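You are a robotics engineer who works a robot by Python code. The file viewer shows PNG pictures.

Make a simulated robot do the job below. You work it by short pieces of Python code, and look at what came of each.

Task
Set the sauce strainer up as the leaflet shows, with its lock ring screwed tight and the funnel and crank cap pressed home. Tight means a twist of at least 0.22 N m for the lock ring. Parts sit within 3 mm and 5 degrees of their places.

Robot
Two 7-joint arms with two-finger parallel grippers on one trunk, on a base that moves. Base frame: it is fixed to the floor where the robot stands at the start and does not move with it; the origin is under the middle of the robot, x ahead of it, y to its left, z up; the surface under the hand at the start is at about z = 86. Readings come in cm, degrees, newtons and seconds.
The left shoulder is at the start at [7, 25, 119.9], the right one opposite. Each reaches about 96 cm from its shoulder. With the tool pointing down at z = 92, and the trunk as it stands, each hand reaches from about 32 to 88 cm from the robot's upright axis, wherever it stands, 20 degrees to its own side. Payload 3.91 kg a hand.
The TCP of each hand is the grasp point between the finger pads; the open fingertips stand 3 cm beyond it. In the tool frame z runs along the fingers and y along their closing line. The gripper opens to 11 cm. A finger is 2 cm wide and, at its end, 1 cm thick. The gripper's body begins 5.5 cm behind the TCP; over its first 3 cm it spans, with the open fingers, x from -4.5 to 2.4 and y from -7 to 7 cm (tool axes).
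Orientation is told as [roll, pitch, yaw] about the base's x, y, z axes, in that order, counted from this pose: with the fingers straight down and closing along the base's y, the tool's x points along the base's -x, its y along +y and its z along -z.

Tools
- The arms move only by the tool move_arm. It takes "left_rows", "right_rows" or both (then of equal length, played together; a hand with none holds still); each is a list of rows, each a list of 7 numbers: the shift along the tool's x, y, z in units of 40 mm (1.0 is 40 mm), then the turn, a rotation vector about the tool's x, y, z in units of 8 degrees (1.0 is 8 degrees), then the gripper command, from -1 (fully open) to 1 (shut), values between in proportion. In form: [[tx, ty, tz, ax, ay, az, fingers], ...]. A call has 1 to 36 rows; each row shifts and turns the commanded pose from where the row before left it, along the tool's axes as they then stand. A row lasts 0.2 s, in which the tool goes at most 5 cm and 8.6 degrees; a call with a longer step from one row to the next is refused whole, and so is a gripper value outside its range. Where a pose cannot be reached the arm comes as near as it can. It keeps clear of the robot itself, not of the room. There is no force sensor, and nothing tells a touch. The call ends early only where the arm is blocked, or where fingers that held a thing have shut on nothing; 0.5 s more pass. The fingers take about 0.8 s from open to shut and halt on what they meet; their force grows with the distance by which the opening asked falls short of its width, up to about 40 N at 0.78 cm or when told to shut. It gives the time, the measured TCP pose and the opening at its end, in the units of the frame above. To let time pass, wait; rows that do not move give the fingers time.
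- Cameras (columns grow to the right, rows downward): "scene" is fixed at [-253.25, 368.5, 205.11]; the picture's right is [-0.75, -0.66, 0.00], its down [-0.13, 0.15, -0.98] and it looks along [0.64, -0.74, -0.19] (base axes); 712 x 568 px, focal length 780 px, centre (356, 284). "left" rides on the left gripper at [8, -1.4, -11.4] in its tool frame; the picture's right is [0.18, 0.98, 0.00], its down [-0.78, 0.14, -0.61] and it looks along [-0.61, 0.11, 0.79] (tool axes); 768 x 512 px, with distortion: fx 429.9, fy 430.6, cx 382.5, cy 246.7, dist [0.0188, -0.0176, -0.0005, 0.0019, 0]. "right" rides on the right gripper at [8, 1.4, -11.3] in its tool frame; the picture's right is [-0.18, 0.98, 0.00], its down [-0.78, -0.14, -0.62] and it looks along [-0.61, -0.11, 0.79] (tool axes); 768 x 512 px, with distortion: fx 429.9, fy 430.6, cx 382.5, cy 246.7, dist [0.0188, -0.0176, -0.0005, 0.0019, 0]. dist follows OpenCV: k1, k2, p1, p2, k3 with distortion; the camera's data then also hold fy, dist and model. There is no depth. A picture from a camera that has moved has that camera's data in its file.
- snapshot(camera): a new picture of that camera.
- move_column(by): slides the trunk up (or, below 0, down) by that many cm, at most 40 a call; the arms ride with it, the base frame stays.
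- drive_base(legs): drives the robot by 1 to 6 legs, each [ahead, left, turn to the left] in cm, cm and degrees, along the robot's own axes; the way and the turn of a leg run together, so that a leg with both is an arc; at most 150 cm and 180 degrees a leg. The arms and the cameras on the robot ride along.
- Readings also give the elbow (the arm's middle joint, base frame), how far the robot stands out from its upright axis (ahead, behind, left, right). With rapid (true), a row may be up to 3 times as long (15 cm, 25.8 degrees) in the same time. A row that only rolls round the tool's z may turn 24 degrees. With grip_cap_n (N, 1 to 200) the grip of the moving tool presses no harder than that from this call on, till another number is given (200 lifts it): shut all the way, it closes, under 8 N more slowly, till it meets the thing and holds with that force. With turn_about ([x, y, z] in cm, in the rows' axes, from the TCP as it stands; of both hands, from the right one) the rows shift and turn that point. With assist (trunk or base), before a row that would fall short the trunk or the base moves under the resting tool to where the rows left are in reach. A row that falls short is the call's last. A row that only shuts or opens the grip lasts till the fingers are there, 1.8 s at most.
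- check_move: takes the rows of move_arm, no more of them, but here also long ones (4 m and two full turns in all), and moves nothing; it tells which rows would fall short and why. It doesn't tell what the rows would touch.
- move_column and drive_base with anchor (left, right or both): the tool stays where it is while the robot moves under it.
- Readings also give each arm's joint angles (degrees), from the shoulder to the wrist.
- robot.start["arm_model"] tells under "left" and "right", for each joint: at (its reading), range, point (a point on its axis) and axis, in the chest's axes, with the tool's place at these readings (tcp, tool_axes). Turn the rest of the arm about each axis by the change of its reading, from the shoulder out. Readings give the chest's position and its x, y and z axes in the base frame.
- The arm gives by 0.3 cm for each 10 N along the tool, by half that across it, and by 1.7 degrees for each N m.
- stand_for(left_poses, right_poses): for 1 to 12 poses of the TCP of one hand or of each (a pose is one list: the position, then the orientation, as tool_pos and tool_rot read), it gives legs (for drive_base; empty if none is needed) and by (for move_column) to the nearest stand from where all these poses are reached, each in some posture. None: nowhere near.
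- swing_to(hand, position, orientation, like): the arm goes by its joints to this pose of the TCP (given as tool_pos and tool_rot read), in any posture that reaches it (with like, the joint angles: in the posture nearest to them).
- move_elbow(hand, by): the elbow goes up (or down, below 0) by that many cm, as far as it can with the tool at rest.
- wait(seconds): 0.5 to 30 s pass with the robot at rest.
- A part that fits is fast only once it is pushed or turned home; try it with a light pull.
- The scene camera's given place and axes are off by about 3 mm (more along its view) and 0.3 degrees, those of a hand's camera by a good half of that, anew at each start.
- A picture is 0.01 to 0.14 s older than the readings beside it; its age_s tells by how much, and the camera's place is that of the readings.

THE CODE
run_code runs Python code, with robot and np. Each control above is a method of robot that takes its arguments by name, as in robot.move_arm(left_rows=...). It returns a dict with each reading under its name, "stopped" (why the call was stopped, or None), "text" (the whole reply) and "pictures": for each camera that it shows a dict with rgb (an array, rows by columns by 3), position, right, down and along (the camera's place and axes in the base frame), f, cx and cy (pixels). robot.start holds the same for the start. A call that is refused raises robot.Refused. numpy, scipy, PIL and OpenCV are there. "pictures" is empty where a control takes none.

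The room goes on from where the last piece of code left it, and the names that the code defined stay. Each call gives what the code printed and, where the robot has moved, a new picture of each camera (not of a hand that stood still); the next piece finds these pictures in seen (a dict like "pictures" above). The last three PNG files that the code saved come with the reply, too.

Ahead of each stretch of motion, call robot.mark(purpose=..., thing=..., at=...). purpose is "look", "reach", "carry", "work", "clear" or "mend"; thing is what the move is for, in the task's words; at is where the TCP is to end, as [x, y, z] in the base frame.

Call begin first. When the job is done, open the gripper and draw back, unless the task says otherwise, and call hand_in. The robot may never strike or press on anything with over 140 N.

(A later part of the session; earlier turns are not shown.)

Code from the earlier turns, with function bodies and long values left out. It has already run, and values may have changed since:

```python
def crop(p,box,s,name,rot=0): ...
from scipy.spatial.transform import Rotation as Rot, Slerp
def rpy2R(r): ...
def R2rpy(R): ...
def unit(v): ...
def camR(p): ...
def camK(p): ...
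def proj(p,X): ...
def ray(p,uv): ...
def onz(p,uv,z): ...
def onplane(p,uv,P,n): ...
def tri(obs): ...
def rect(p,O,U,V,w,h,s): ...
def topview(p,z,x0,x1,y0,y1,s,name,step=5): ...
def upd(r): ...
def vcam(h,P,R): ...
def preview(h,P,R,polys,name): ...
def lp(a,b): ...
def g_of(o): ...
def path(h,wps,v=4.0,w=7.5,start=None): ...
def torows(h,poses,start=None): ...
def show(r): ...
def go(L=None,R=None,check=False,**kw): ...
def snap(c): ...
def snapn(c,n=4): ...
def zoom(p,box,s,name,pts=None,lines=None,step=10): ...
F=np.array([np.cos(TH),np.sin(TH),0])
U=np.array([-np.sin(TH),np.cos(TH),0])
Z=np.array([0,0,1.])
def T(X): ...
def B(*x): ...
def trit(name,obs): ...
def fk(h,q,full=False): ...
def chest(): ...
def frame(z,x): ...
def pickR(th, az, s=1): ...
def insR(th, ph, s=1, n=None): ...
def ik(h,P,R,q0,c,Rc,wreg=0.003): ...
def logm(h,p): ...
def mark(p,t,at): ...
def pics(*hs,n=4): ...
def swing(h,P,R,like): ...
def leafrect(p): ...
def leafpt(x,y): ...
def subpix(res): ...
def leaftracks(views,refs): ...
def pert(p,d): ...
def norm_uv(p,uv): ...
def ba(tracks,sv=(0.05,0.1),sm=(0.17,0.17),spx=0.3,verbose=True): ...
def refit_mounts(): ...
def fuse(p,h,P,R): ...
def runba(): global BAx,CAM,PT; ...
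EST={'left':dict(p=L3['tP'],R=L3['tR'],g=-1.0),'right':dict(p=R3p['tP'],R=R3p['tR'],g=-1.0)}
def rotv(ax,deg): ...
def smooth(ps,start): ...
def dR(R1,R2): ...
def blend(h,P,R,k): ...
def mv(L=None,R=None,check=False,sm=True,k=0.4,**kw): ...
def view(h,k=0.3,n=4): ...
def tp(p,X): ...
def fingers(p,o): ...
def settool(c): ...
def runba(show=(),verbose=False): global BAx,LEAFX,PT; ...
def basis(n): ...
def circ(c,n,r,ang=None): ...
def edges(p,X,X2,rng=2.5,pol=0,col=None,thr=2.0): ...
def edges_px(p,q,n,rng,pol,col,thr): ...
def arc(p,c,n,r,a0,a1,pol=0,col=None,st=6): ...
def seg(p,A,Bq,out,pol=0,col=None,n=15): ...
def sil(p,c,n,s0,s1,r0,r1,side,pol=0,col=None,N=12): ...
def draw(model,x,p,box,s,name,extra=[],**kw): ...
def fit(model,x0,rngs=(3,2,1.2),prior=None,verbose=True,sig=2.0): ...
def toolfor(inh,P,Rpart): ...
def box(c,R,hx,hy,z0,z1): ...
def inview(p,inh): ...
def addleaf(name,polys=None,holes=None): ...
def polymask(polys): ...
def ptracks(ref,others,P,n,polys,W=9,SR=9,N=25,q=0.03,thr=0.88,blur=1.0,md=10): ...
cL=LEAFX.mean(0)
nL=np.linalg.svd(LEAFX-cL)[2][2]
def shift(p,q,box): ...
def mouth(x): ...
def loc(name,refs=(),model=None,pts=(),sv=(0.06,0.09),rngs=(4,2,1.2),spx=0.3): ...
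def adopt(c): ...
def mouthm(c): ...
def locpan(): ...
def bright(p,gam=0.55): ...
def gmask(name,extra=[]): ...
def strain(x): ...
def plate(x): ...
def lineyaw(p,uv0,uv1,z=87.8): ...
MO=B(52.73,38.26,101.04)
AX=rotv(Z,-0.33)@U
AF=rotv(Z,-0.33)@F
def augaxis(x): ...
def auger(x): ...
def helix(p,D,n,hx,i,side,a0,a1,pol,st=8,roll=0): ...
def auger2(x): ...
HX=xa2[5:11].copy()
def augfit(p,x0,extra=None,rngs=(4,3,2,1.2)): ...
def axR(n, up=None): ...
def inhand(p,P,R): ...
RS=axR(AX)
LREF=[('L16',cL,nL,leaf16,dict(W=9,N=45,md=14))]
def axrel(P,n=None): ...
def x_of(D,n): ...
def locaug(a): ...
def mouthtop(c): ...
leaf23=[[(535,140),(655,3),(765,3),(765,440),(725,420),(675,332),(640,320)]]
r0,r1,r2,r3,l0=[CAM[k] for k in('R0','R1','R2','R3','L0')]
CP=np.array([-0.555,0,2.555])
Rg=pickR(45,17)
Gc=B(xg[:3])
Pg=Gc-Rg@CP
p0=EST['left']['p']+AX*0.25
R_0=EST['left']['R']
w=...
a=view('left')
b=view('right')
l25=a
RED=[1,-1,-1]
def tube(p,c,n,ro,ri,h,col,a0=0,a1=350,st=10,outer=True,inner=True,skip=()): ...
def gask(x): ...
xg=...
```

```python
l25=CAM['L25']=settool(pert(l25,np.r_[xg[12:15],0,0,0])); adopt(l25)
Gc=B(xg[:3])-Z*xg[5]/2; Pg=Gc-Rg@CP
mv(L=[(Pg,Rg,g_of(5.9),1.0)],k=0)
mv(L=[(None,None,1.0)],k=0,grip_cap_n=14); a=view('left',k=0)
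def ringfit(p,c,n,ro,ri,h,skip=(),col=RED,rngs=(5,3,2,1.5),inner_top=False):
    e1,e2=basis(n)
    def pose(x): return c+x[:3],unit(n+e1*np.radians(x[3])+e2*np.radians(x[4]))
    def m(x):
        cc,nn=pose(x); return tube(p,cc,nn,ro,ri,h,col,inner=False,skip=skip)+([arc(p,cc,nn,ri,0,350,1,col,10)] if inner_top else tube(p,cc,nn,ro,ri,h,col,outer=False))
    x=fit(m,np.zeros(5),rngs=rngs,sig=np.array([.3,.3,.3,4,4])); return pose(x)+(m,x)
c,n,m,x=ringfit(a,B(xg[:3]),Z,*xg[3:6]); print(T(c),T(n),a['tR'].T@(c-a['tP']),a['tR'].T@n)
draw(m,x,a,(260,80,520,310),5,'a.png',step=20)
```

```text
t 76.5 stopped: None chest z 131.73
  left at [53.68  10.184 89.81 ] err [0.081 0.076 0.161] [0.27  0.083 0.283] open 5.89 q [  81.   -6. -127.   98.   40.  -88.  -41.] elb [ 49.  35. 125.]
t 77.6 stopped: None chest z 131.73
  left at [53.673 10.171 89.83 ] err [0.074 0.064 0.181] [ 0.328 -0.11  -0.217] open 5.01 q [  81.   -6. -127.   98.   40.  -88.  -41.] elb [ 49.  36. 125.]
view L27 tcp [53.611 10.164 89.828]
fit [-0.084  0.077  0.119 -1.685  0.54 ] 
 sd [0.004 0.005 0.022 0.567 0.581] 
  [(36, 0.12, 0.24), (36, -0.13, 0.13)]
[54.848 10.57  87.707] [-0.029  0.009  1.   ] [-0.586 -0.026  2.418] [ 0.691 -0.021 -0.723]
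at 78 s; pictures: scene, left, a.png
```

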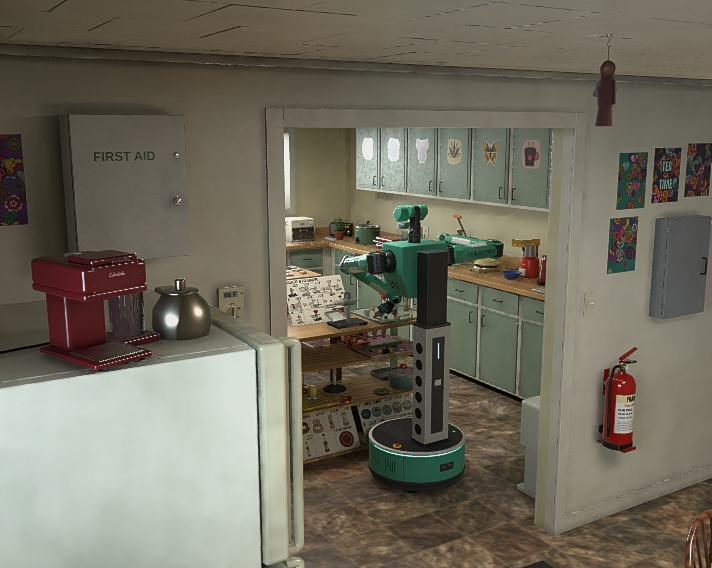

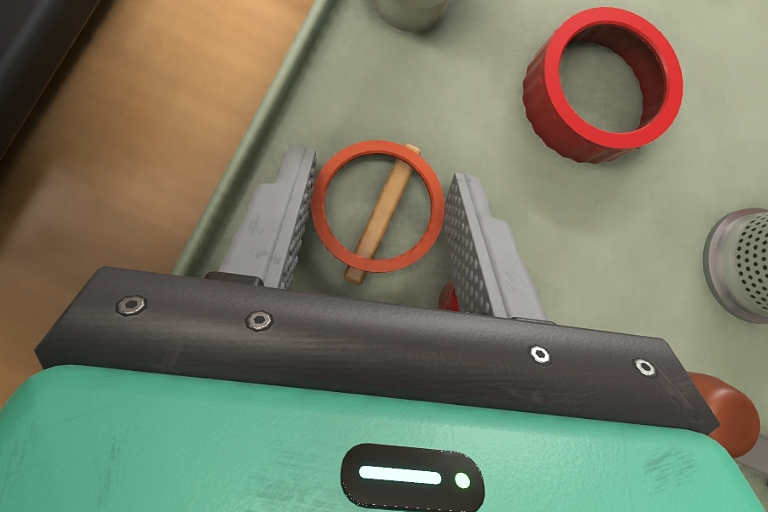

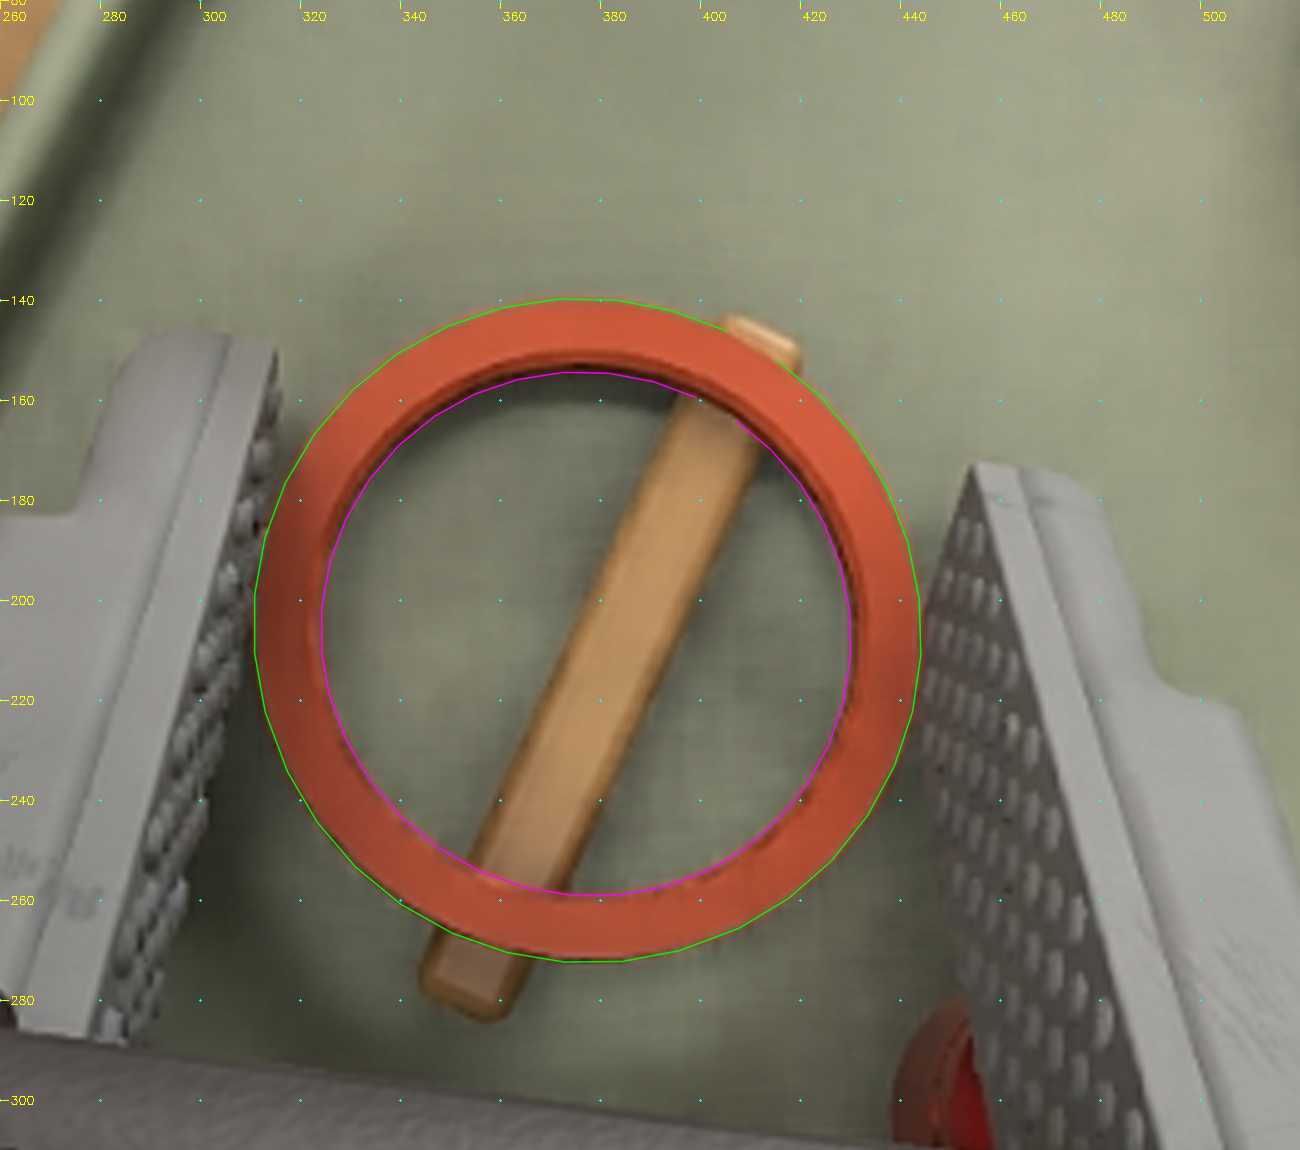

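```python
def ring_in(p,c,n):
    nt=p['tR'].T@n; y=np.array([0,1.,0]); x=unit(y-nt*(y@nt)); return (p['tR'].T@(c-p['tP']),np.array([x,nt,np.cross(x,nt)]).T)
def mixR(R1,R2,t): return R1@Rot.from_rotvec(Rot.from_matrix(R1.T@R2).as_rotvec()*t).as_matrix()
G0=a; g_in=ring_in(a,c,unit(Z*2+n)); p0=EST['left']['p'].copy()
Pq,Rq=toolfor(g_in,MO+AX*13.6,RS); print(T(Pq),dR(Rq,insR(45,0)))
w=[(p0+Z*3,None,None,1.5),(B(49,14,107),mixR(Rg,Rq,.25)),(B(47,27,114),mixR(Rg,Rq,.5)),(B(48,48,114),mixR(Rg,Rq,.85)),(Pq+Z*5+U*1.5,Rq),(Pq,Rq,None,2)]
mv(L=w+[(Pq-AX*13,Rq)],check=True)
mark('carry','gasket',Pq-AX*13.3)
mv(L=w,k=.6); a=view('left')
```

```text
[ 52.866  53.991 102.323] [-0.307  0.098 -0.87 ]
28 rows: every row is in reach
t 82.7 stopped: None chest z 131.74
  left at [ 53.186  54.208 102.49 ] err [0.32  0.218 0.167] [ 0.124  0.068 -0.201] open 5.01 q [ 73.  77. -93. 100. 131. -61. -89.] elb [ 20.  80. 129.]
view L28 tcp [ 53.129  54.175 102.505]
at 83 s; pictures: scene, left
```

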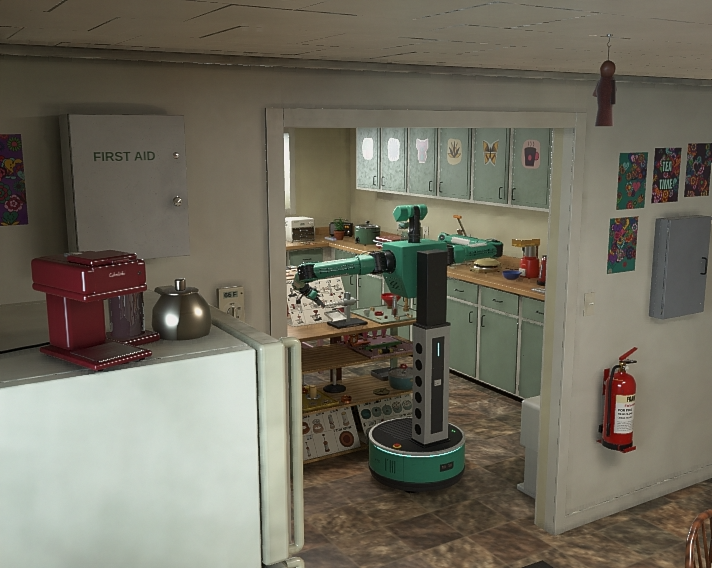

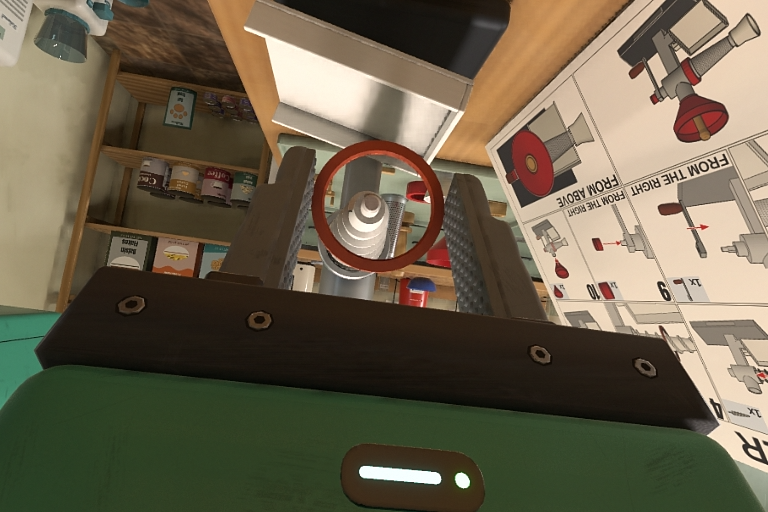

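```python
leaf20=[[(490,197),(668,3),(765,3),(765,470),(725,420),(675,332),(535,315)]]
LREF.append(('L20',cL,nL,leaf20,dict(W=9,N=30,md=14)))
gmask('L28'); a=l28=loc('L28',LREF)
def augrest(p,x0,i0=4,i1=9,tip=True):
    def m(x):
        D,n=augaxis(x); o=[helix(p,D,n,HX,i,1,20,160,1,roll=x[5]) for i in range(i0,i1)]
        if tip: o+=[arc(p,D+n*19.1,n,.4,0,340,0,st=20)]
        return o
    x=fit(m,x0,rngs=(3,2,1.2),sig=np.array([.03,.1,.03,1,1,2])); return x,m
x,m=augrest(a,np.r_[x_of(MO-AX*6.95,AX-Z*0.012),0],6,9); D,n=augaxis(x); print(axrel(D,n),axrel(D+n*7),axrel(D+n*19.1))
c,R=inview(a,g_in); c,ng,mg,xg_=ringfit(a,c,R[:,1],*xg[3:6]); print('gasket',axrel(c,ng))
draw(m,x,a,(295,130,460,300),7,'a.png',extra=[circ(MO,AX,2.54),circ(c,ng,2.55)])
```

```text
L16 35 tracks {'L28': 35}
L23 24 tracks {'L28': 24}
L20 29 tracks {'L28': 29}
loc L28 [-0.072  0.026 -0.006  0.022  0.103  0.107] rms 0.10218569442373987 
 tcp [ 53.087  54.174 102.531] vs aim [0.025 0.046 0.079] [ 0.07  -0.123  0.082]
fit [ 52.686  31.195 101.015   0.469  -0.795   0.354] 
 sd [0.025 0.08  0.024 0.085 0.109 1.965] 
  [(10, 0.12, 0.45), (13, 0.3, 0.3), (15, -0.07, 0.31), (14, 0.39, 0.62)]
[a -0.004  s -7.065  z -0.025] yaw 0.14 pitch -0.80 [a 0.013  s -0.066  z -0.122] [a 0.043  s 12.033  z -0.290]
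fit [-0.009 -0.031 -0.014 -0.775  0.989] 
 sd [0.008 0.023 0.005 0.672 0.608] 
  [(36, 0.14, 0.25), (34, -0.36, 0.37)]
gasket [a 0.224  s 13.755  z 0.189] yaw -0.79 pitch 1.13
at 83 s; pictures: a.png
```

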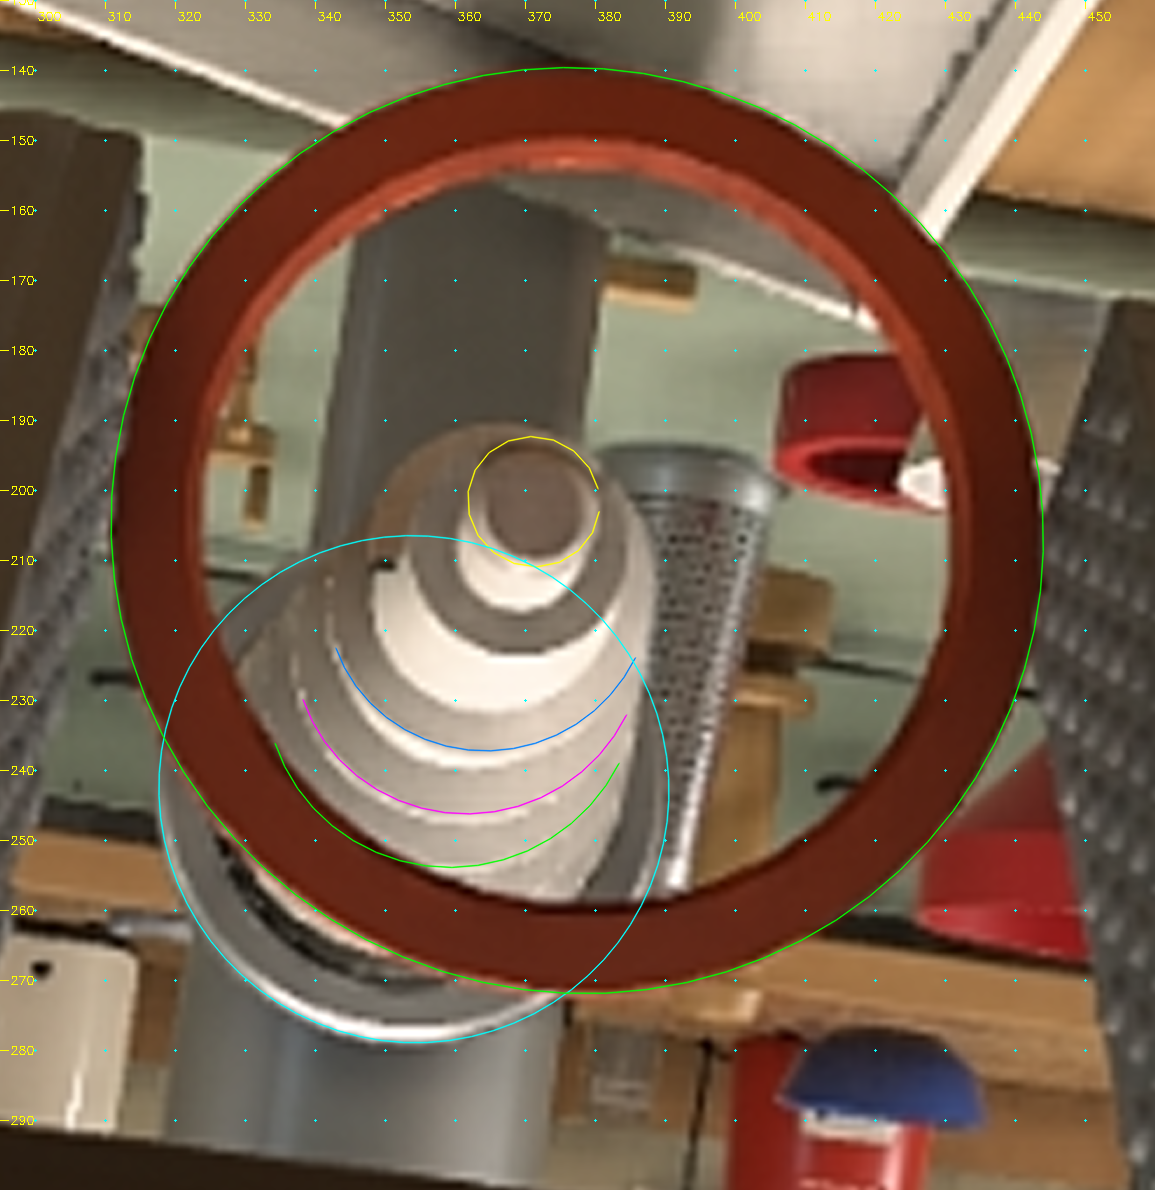

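```python
xrest=x.copy()
g_in=ring_in(a,c,unit(ng+R[:,1])); adopt(a)
Pq,Rq=toolfor(g_in,MO+AX*2.2-Z*0.08,RS)
mv(L=[(Pq+AX*8,Rq,None,2),(Pq,Rq,None,1.5)],k=0); a=view('left',k=0); gmask(a['name'])
def mouthtop2(c): return [arc(c,MO-AX*.08,AX,2.53,70,130,-1)]
a=loc(a['name'],LREF[1:],mouthtop2); c,R=inview(a,g_in); c,ng,mg,xg_=ringfit(a,c,R[:,1],*xg[3:6]); print('gasket',axrel(c,ng))
zoom(a,(280,100,480,300),6,'a.png',lines=[circ(MO,AX,2.54),circ(c,ng,2.55)],step=20)
```

```text
t 85.0 stopped: None chest z 131.71
  left at [ 52.747  42.571 102.35 ] err [-0.068 -0.063  0.112] [-0.086 -0.137 -0.1  ] open 5.01 q [ 74.  69. -96. 110. 123. -50. -74.] elb [ 25.  78. 127.]
view L29 tcp [ 52.727  42.589 102.29 ]
L23 25 tracks {'L29': 25}
L20 4 tracks {'L29': 4}
fit [-0.015  0.03   0.059 -0.035 -0.03   0.032] 
 sd [0.024 0.015 0.02  0.04  0.05  0.024] 
  [(10, -0.06, 0.06)]
loc L29 [-0.015  0.03   0.059 -0.035 -0.03   0.032] rms 0.14214768326015254 
 tcp [ 52.716  42.525 102.323] vs aim [-0.099 -0.109  0.085] [-0.045 -0.185 -0.1  ]
fit [-0.004  0.023 -0.008 -3.203  1.777] 
 sd [0.009 0.027 0.005 1.159 1.117] 
  [(26, 0.11, 0.14), (22, -0.32, 0.41)]
gasket [a -0.109  s 2.110  z -0.001] yaw -3.10 pitch 1.73
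at 85 s; pictures: scene, left, a.png
```

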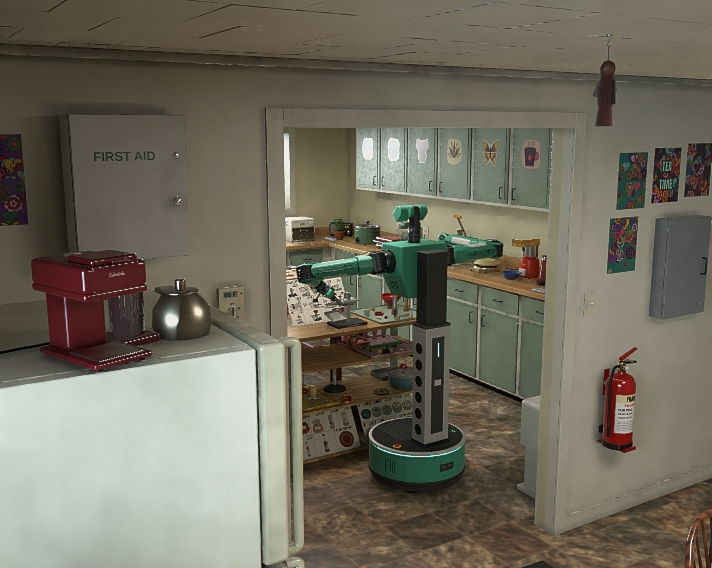

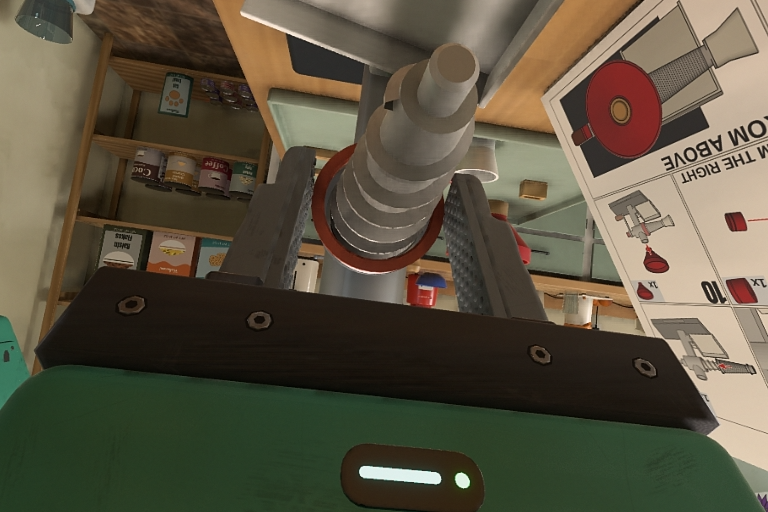

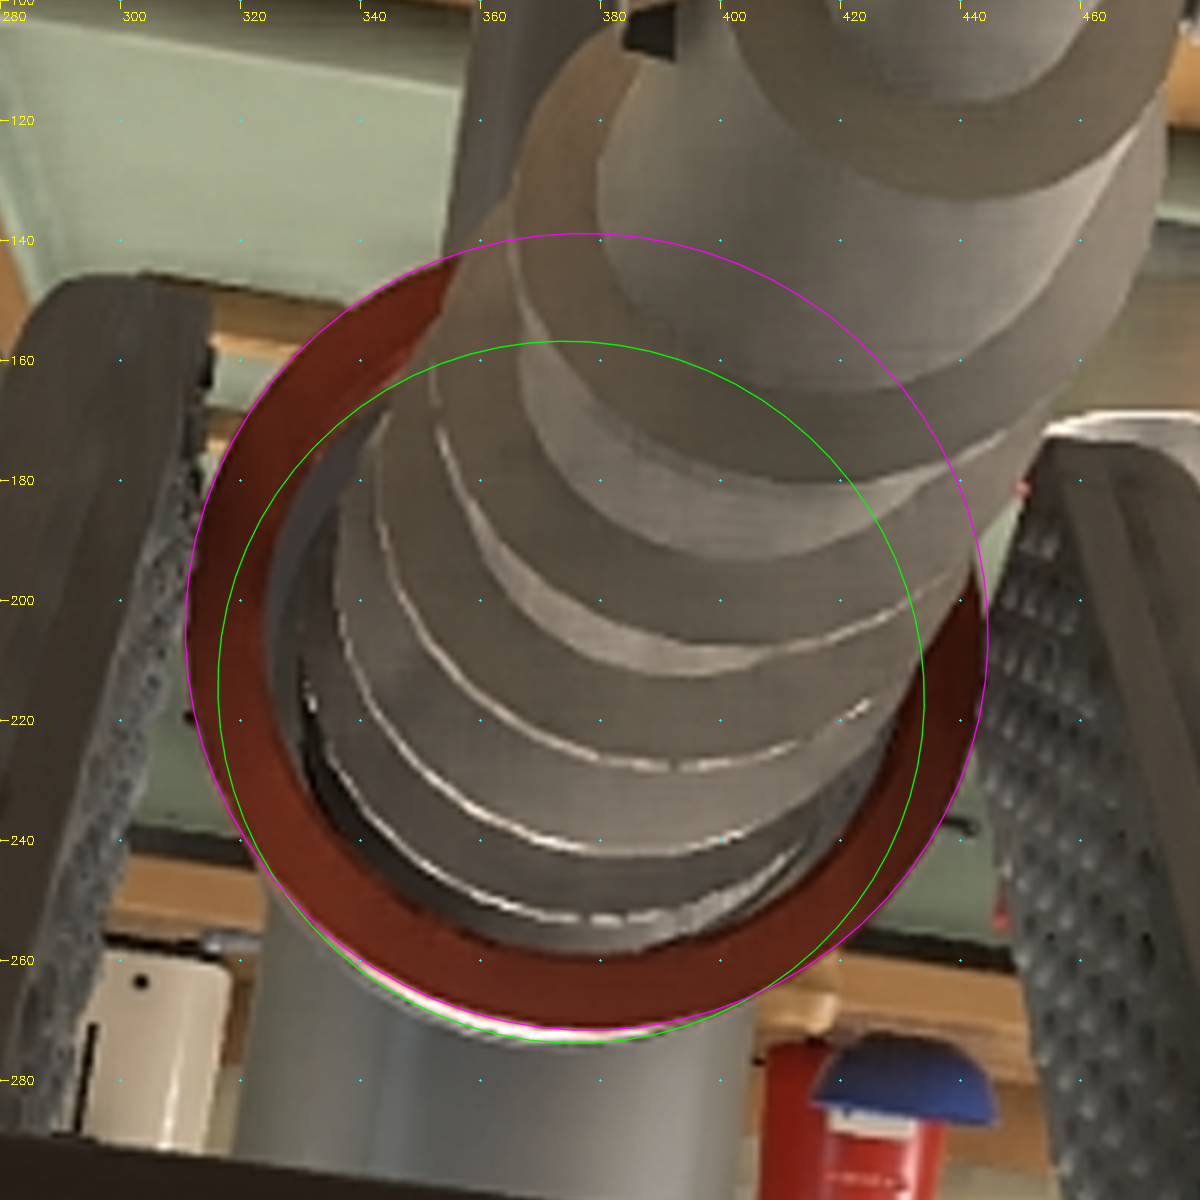

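```python
l29=a; leaf29=[[(548,98),(650,3),(765,3),(765,440),(725,420),(675,332),(652,320)]]
LR2=[('L29',cL,nL,leaf29,dict(W=9,N=30,md=14))]
p1=EST['left']['p']+AF*0.08-Z*0.03
mv(L=[(p1-AX*0.4,None),(p1-AX*1.87,None,None,0.4)],k=0); a=view('left',k=0); gmask(a['name'])
a=loc(a['name'],LR2); c,R=inview(a,g_in); print('pred',axrel(c,R[:,1])); c,ng,mg,xg_=ringfit(a,c,R[:,1],*xg[3:6]); print('gasket',axrel(c,ng))
zoom(a,(280,100,480,300),6,'a.png',lines=[circ(MO,AX,2.54),circ(c,ng,2.55)],step=20)
```

```text
t 86.6 stopped: None chest z 131.71
  left at [ 52.756  40.794 102.17 ] err [-0.128  0.03  -0.038] [ 0.016 -0.07  -0.072] open 5.01 q [ 74.  68. -96. 111. 122. -48. -71.] elb [ 26.  77. 127.]
view L30 tcp [ 52.778  40.775 102.203]
L29 25 tracks {'L30': 25}
loc L30 [-0.022  0.048  0.05  -0.051 -0.028 -0.033] rms 0.10739994217626785 
 tcp [ 52.761  40.715 102.261] vs aim [-0.123 -0.048  0.053] [-0.029 -0.1   -0.04 ]
pred [a -0.041  s 0.280  z -0.056] yaw 0.04 pitch -0.03
fit [ 0.002  0.016 -0.016 -2.053  0.839] 
 sd [0.011 0.032 0.006 1.399 1.485] 
  [(23, 0.1, 0.16), (20, -0.6, 0.69)]
gasket [a -0.044  s 0.297  z -0.072] yaw -2.01 pitch 0.81
at 87 s; pictures: scene, left, a.png
```

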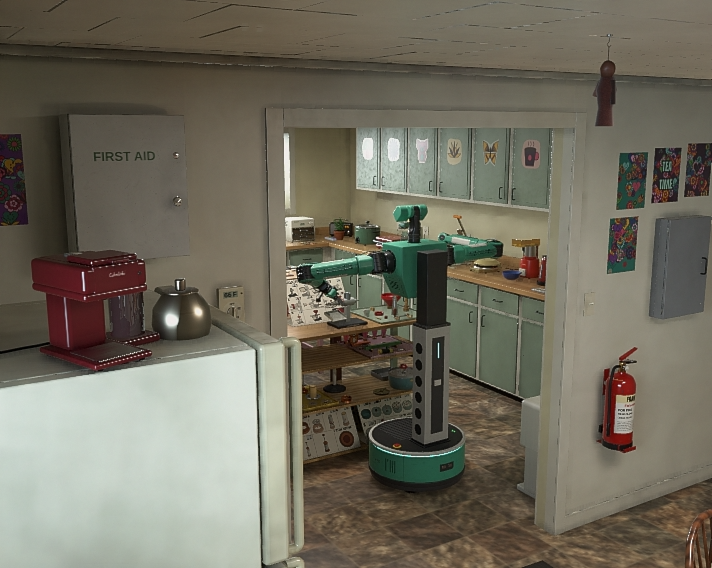

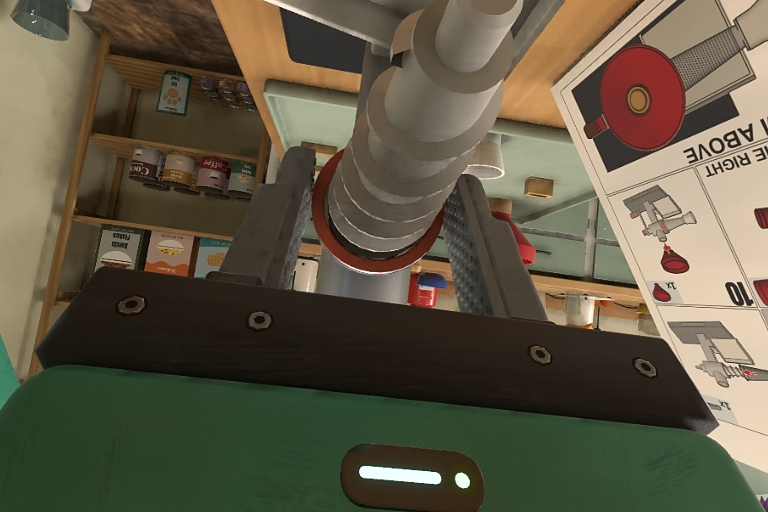

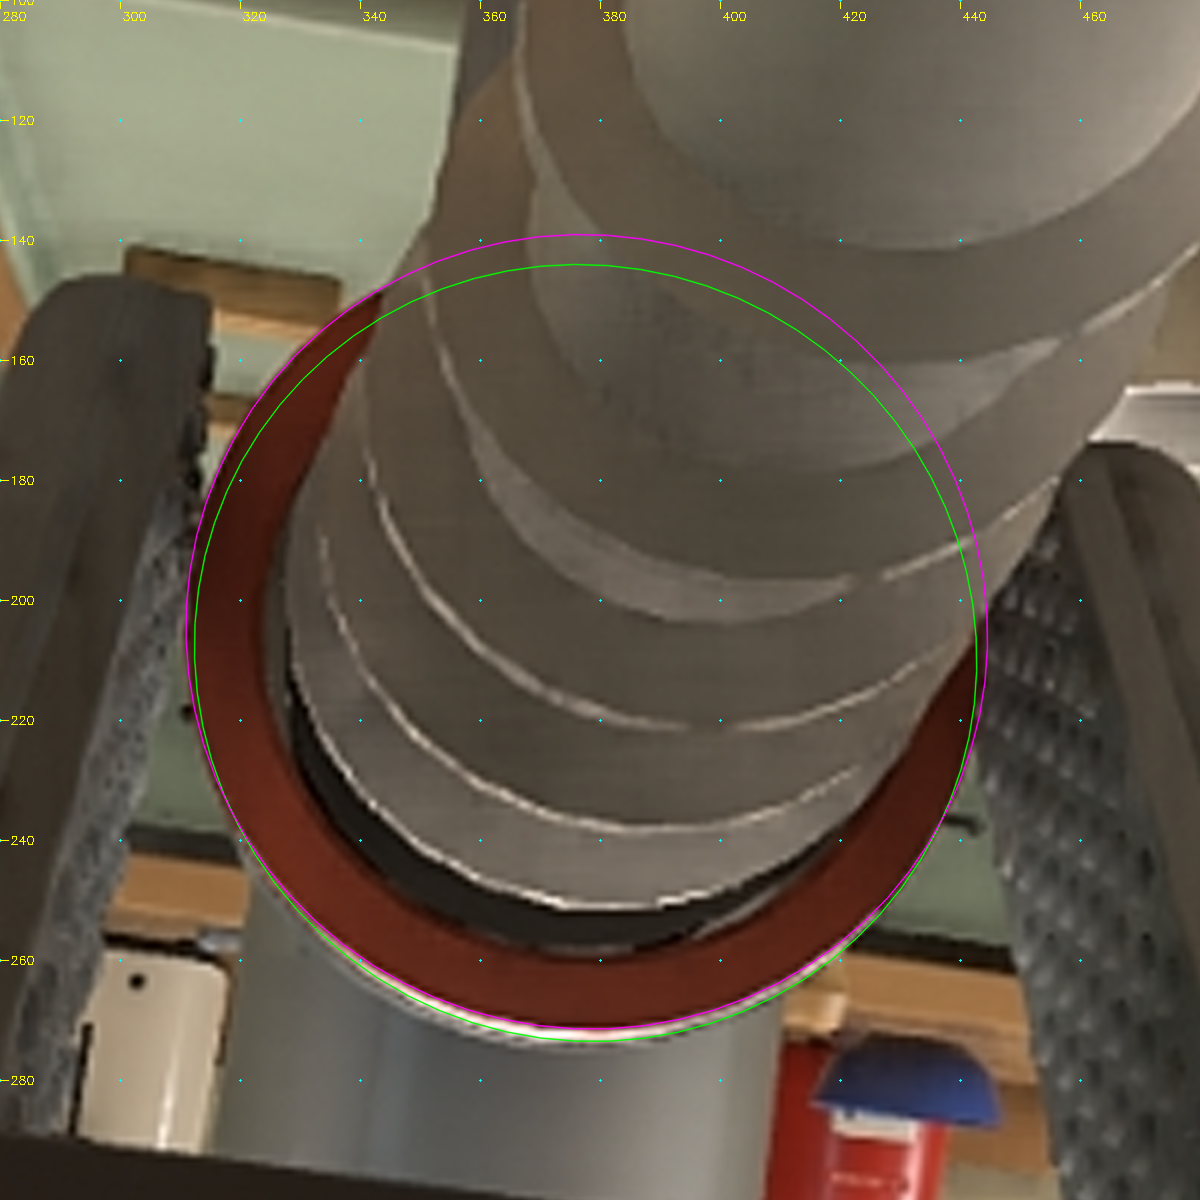

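```python
l17=CAM['L17']; l19=CAM['L19']
def scr(x):
    c=B(x[0],x[1],86.53); H,rt,hc,rc,rf,hf=x[2:8]; o=[]
    for p in(r0,r1,r2,r3): o+=[arc(p,c+Z*H,Z,.45,0,340,1,st=20)]
    o+=[arc(r1,c+Z*H,Z,rt,-60,60,0,st=10),arc(r3,c+Z*H,Z,rt,20,160,0,st=10),arc(r3,c+Z*H,Z,rt,200,340,-1,st=10),arc(r0,c+Z*H,Z,rt,0,110,-1,st=10),arc(r1,c+Z*H,Z,rt,130,230,-1,st=10)]
    o+=[arc(r1,c+Z*hc,Z,rc,90,270,-1,st=10),arc(r0,c+Z*hc,Z,rc,150,330,-1,st=10),arc(r3,c+Z*hc,Z,rc,170,210,0,st=10),arc(r3,c+Z*hc,Z,rc,290,340,0,st=10)]
    o+=[arc(r1,c+Z*hf,Z,rf,80,230,-1,st=10),arc(r0,c+Z*hf,Z,rf,140,300,-1,st=10)]
    return o
xsc=fit(scr,[59.91,-5.75,12.2,1.25,10.7,1.6,2.55,.2]); Sc=B(xsc[0],xsc[1],86.53)
draw(scr,xsc,r3,(330,100,420,225),9,'a.png'); draw(scr,xsc,r0,(455,10,545,100),11,'b.png')
zoom(l17,(540,110,680,345),5,'c.png',lines=[circ(Sc+Z*h,Z,r) for h,r in((0,xsc[6]),(xsc[7],xsc[6]),(xsc[4],xsc[5]))])
```

```text
fit [59.891 -5.82  12.329  1.158 10.787  1.634  2.552  0.303] 
 sd [0.007 0.006 0.012 0.006 0.04  0.013 0.014 0.075] 
  [(18, 0.45, 0.45), (18, 0.32, 0.32), (18, 0.33, 0.33), (18, 0.55, 0.55), (13, 0.66, 0.67), (15, 0.07, 0.07), (10, 0.04, 0.05), (12, -0.18, 0.19), (11, -0.07, 0.07), (15, -0.1, 0.2), (14, 0.16, 0.16), (5, -0.08, 0.18), (5, -0.49, 0.49), (16, 0.05, 0.07), (17, -0.05, 0.07)]
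at 87 s; pictures: a.png, b.png, c.png
```

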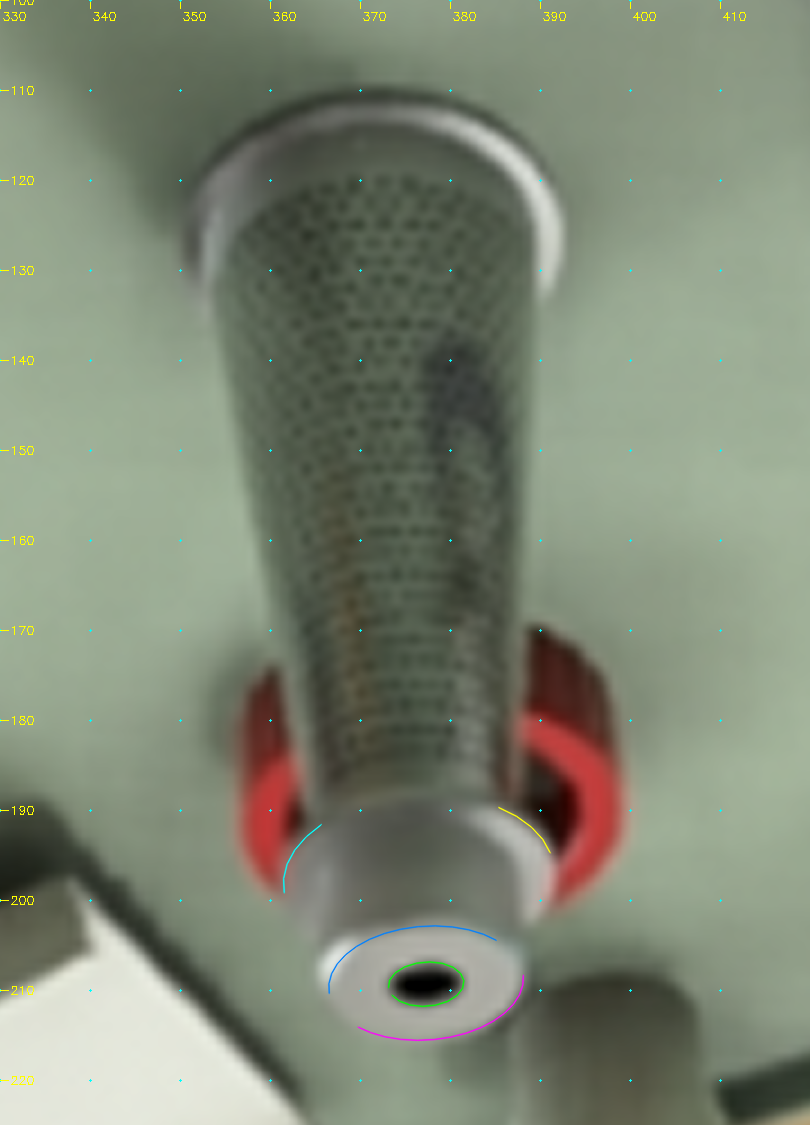

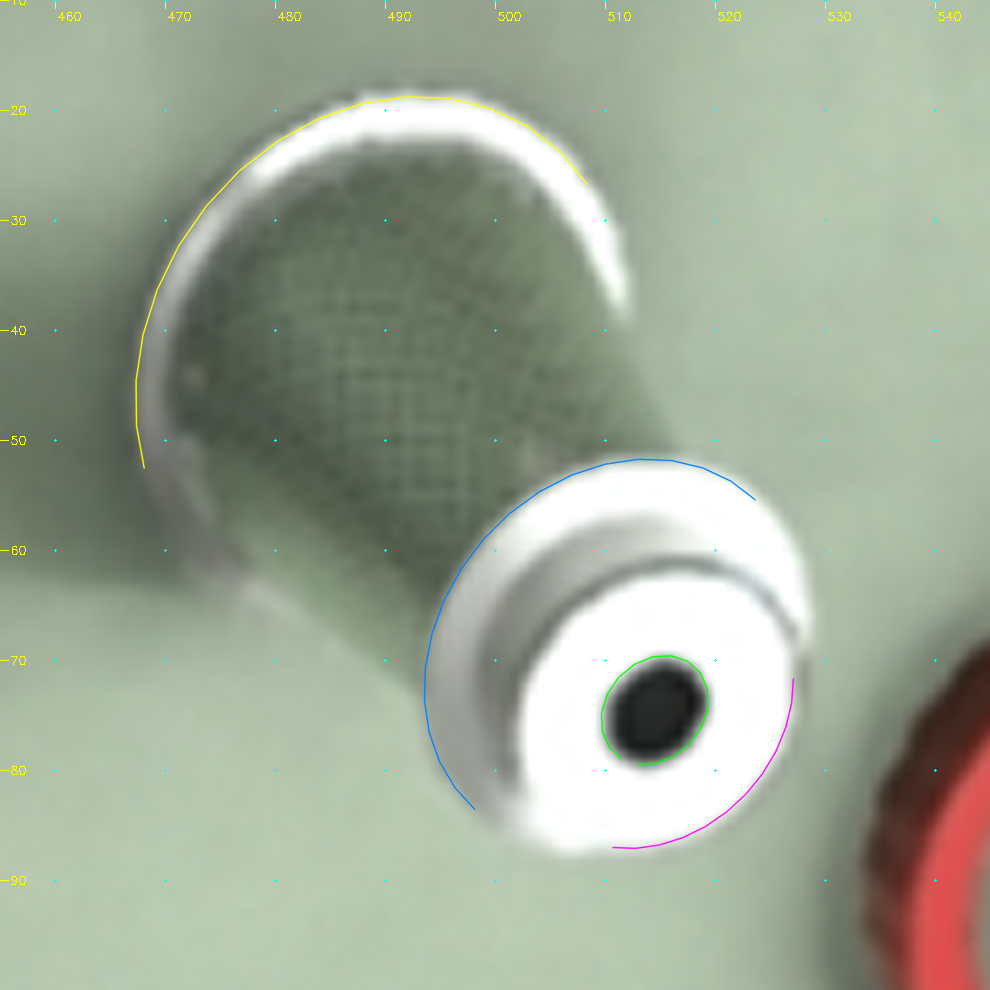

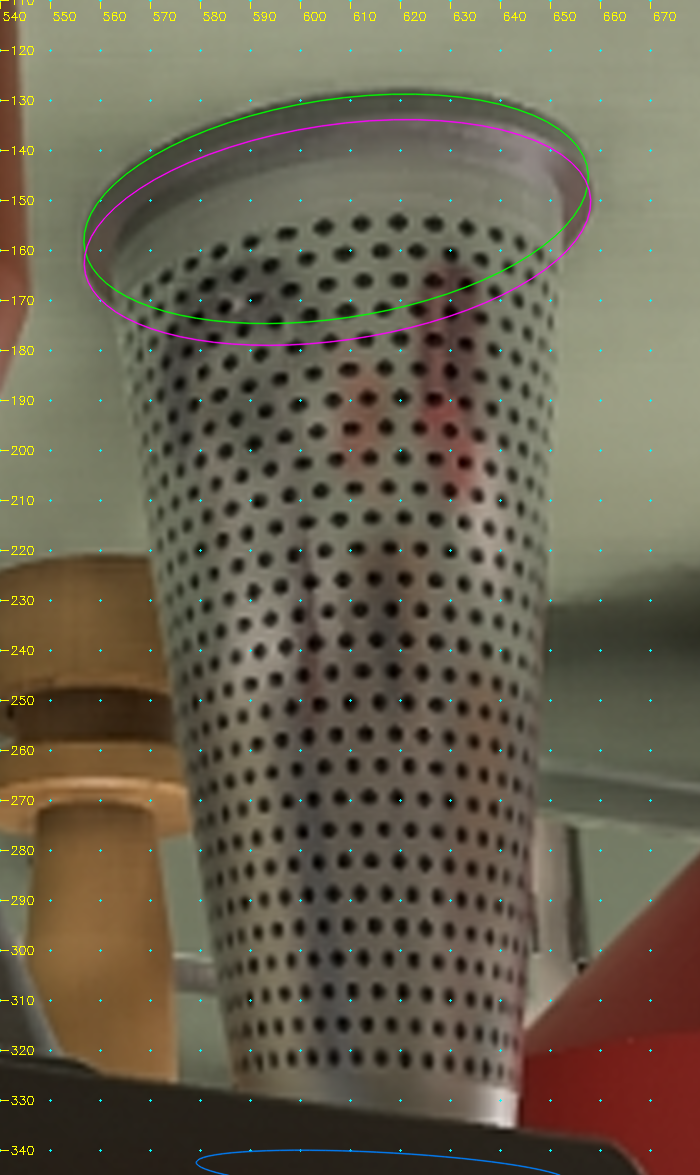

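```python
blend('left',a['tP'],a['tR'],0.5)
p0=EST['left']['p'].copy(); R_0=EST['left']['R']
mark('clear','gasket',p0-R_0[:,2]*7)
mv(L=[(p0,None,g_of(6.2))],k=0,grip_cap_n=200)
mv(L=[(p0-R_0[:,2]*7+Z*1.5,None,g_of(7),2.5)],k=.5); a=view('left')
gmask(a['name']); a=loc(a['name'],LREF); c,ng,mg,x=ringfit(a,MO+AX*.3-Z*.15,AX,*xg[3:6],skip=[(225,330)]); print('gasket',axrel(c,ng)); draw(mg,x,a,(290,110,470,280),6,'a.png',step=20)
CS=np.array([-0.5,0,2.5])
Rs=pickR(45,-8); Ps=Sc+Z*11.65-Rs@CS
w=[(B(47,36,115),mixR(R_0,Rs,.25)),(B(49,10,114),mixR(R_0,Rs,.8)),(Ps+Z*7-F*2,Rs,g_of(4)),(Ps+Z*3,Rs,None,2)]
mv(L=w+[(Ps,Rs)],check=True)
```

```text
t 87.2 stopped: None chest z 131.71
  left at [ 52.8    40.619 102.23 ] err [-0.023 -0.12  -0.005] [ 0.031 -0.02  -0.052] open 6.25 q [ 74.  68. -96. 111. 121. -48. -71.] elb [ 26.  77. 127.]
t 88.9 stopped: None chest z 131.71
  left at [ 52.971  45.616 108.62 ] err [ 0.041 -0.143  0.008] [0.234 0.115 0.005] open 6.91 q [ 78.  74. -91. 110. 126. -58. -72.] elb [ 22.  79. 129.]
view L31 tcp [ 52.912  45.576 108.608]
L16 3 tracks {'L31': 3}
L23 22 tracks {'L31': 22}
L20 7 tracks {'L31': 7}
loc L31 [ 0.046  0.025 -0.007 -0.006  0.037  0.03 ] rms 0.08726473800364512 
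 tcp [ 52.969  45.585 108.627] vs aim [ 0.048 -0.057  0.017] [ 0.063 -0.005  0.068]
fit [-0.007 -0.08  -0.062  0.667 -0.075] 
 sd [0.013 0.044 0.021 0.58  0.688] 
  [(25, -0.16, 0.29), (21, 0.26, 0.26)]
gasket [a 0.017  s 0.222  z -0.212] yaw 0.67 pitch -0.07
26 rows: every row is in reach
at 89 s; pictures: scene, left, a.png
```

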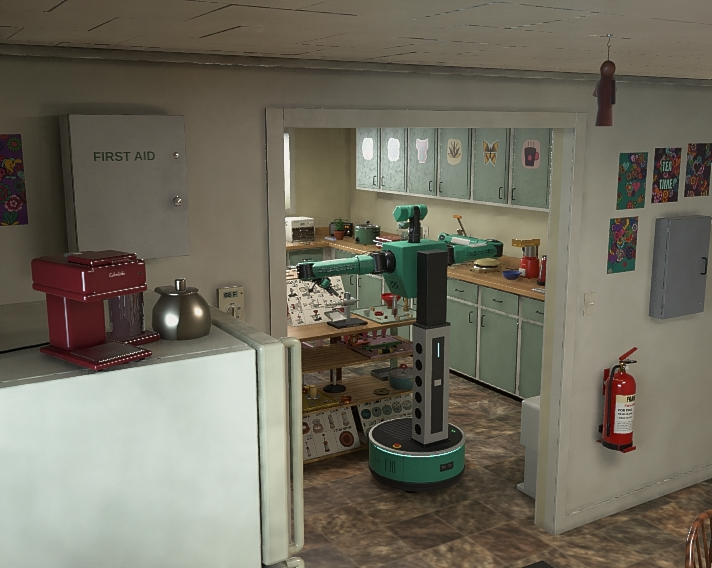

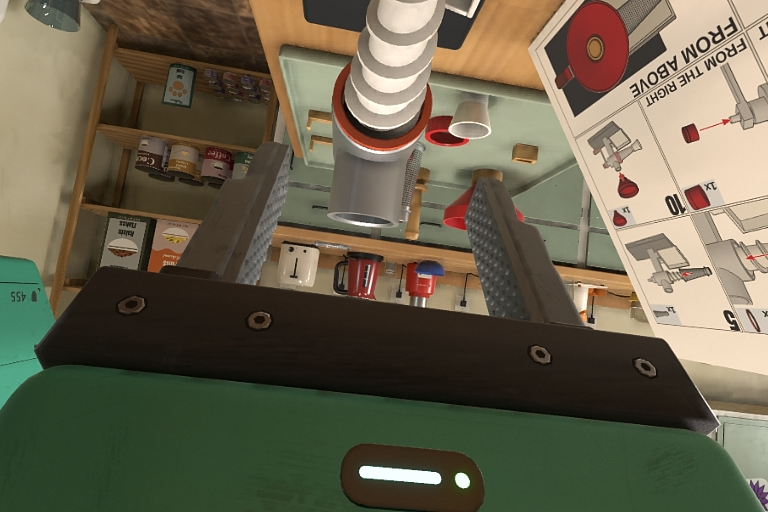

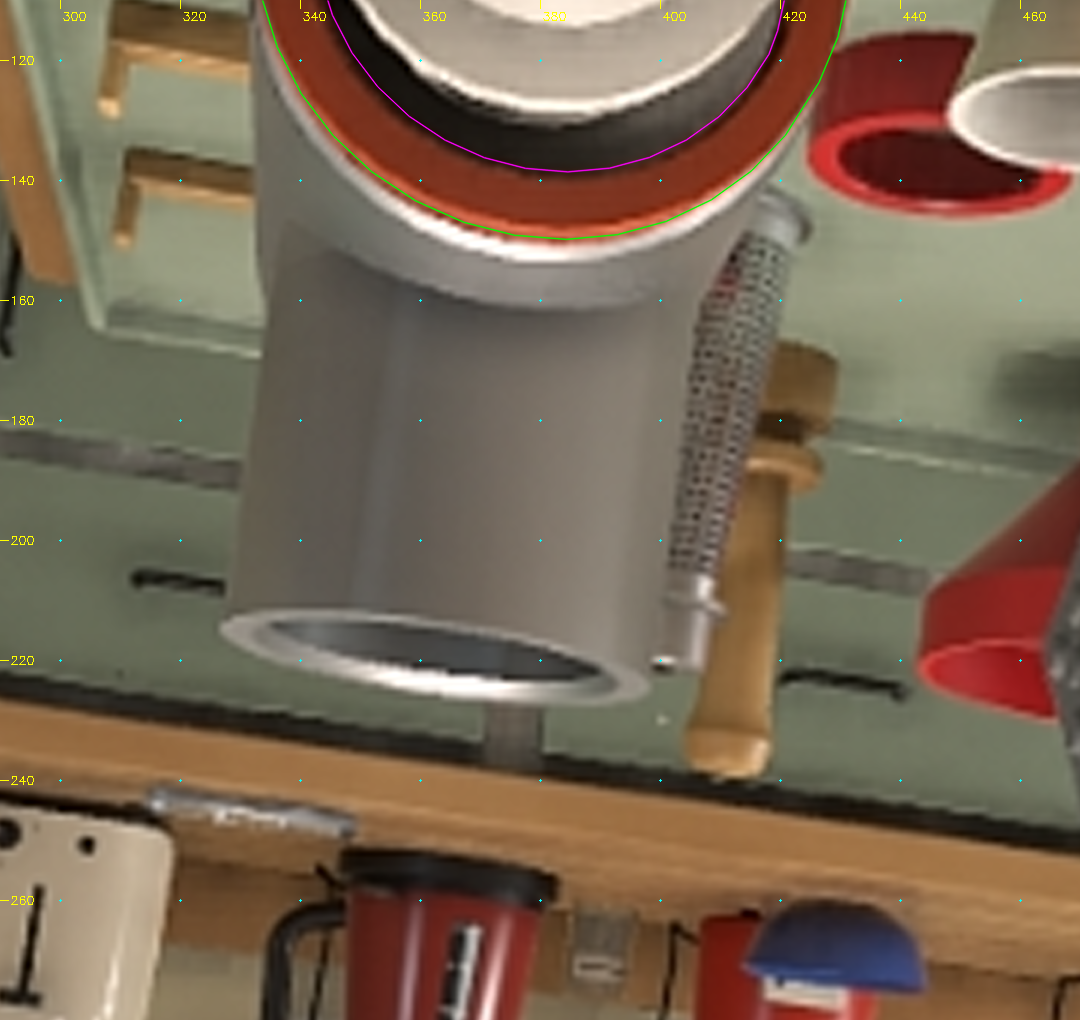

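```python
l31=a
mark('reach','screen',Ps)
mv(L=w,k=.6); a=view('left'); b=view('right')
```

```text
t 94.7 stopped: None chest z 131.78
  left at [ 58.183  -5.653 103.3  ] err [-0.307 -0.03  -0.001] [ 0.084  0.089 -0.329] open 4.14 q [  91.  -14. -114.   89.   45.  -75.  -71.] elb [ 49.  30. 132.]
view L32 tcp [ 58.17   -5.675 103.3  ]
view R33 tcp [ 49.913 -29.975 118.016]
at 95 s; pictures: scene, left
```

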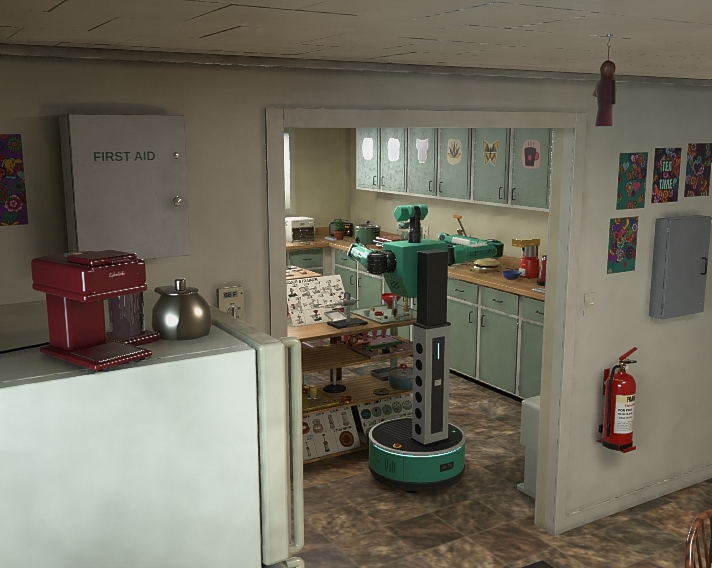

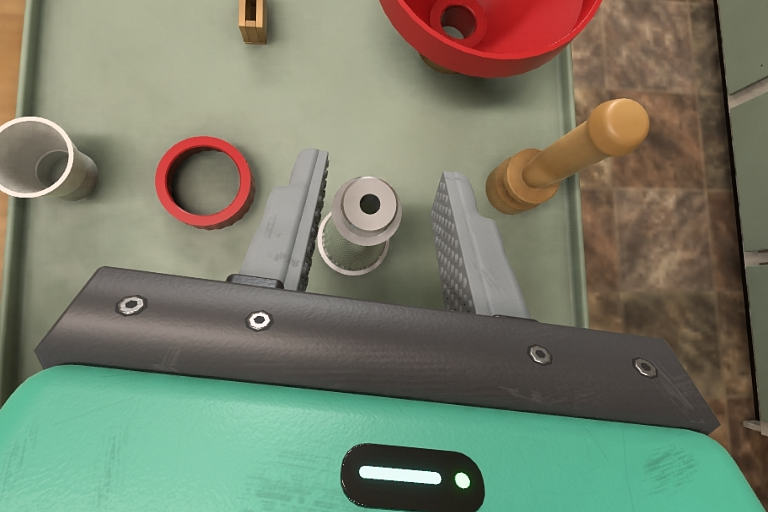

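```python
l32=a; RC=B(xg[6:9]); RING=xg[9:12].copy()
def scr2(x):
    l=pert(l32,x[:6]); c=Sc; H,rh,rt,hc,rc,rf,hf=x[6:13]
    o=[arc(l,c+Z*H,Z,rh,0,340,1,st=15),arc(l,c+Z*H,Z,rt,0,350,-1,st=10),arc(l,c+Z*hc,Z,rc,-100,100,0,st=10),arc(l,c+Z*hc,Z,rc,130,260,0,st=10),arc(l,c+Z*hf,Z,rf,100,240,-1,st=7)]
    o+=tube(l,RC,Z,*RING,RED,inner=False)
    for p in(r0,r1,r2,r3): o+=[arc(p,c+Z*H,Z,rh,0,340,1,st=20)]
    o+=[arc(r1,c+Z*hc,Z,rc,90,270,-1,st=10),arc(r0,c+Z*hc,Z,rc,150,330,-1,st=10),arc(r3,c+Z*hc,Z,rc,170,210,0,st=10)]
    return o
x=fit(scr2,[0.1,0.05,0,0,0,0,12.33,.42,1.16,10.8,1.63,2.53,.3],rngs=(4,3,2,1.2),sig=np.r_[[.07]*3,[.1]*3,[1]*6,.03]); SCR=x[6:13].copy()
l32=CAM['L32']=settool(pert(l32,x[:6])); print(T(l32['tP']),T(l32['tP']-EST['left']['p'])); x[:6]=0
draw(scr2,x,l32,(300,160,430,290),8,'a.png')
zoom(b,(340,160,520,300),7,'b.png',lines=fingers(l32,4.14))
```

```text
fit [ 0.077  0.07   0.1   -0.054  0.039  0.017 12.348  0.435  1.145 10.828  1.644  2.54   0.3  ] 
 sd [0.013 0.021 0.025 0.063 0.038 0.058 0.014 0.003 0.003 0.018 0.004 0.011 0.03 ] 
  [(23, -0.31, 0.31), (32, -0.04, 0.06), (17, -0.03, 0.29), (14, 0.06, 0.07), (21, -0.04, 0.06), (35, -0.04, 0.09), (18, 0.25, 0.25), (18, 0.14, 0.16), (18, 0.21, 0.21), (18, 0.43, 0.43), (15, -0.05, 0.29), (14, 0.08, 0.08), (5, -0.05, 0.05)]
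[ 58.097  -5.774 103.203] [-0.165 -0.116 -0.098]
at 95 s; pictures: a.png, b.png
```

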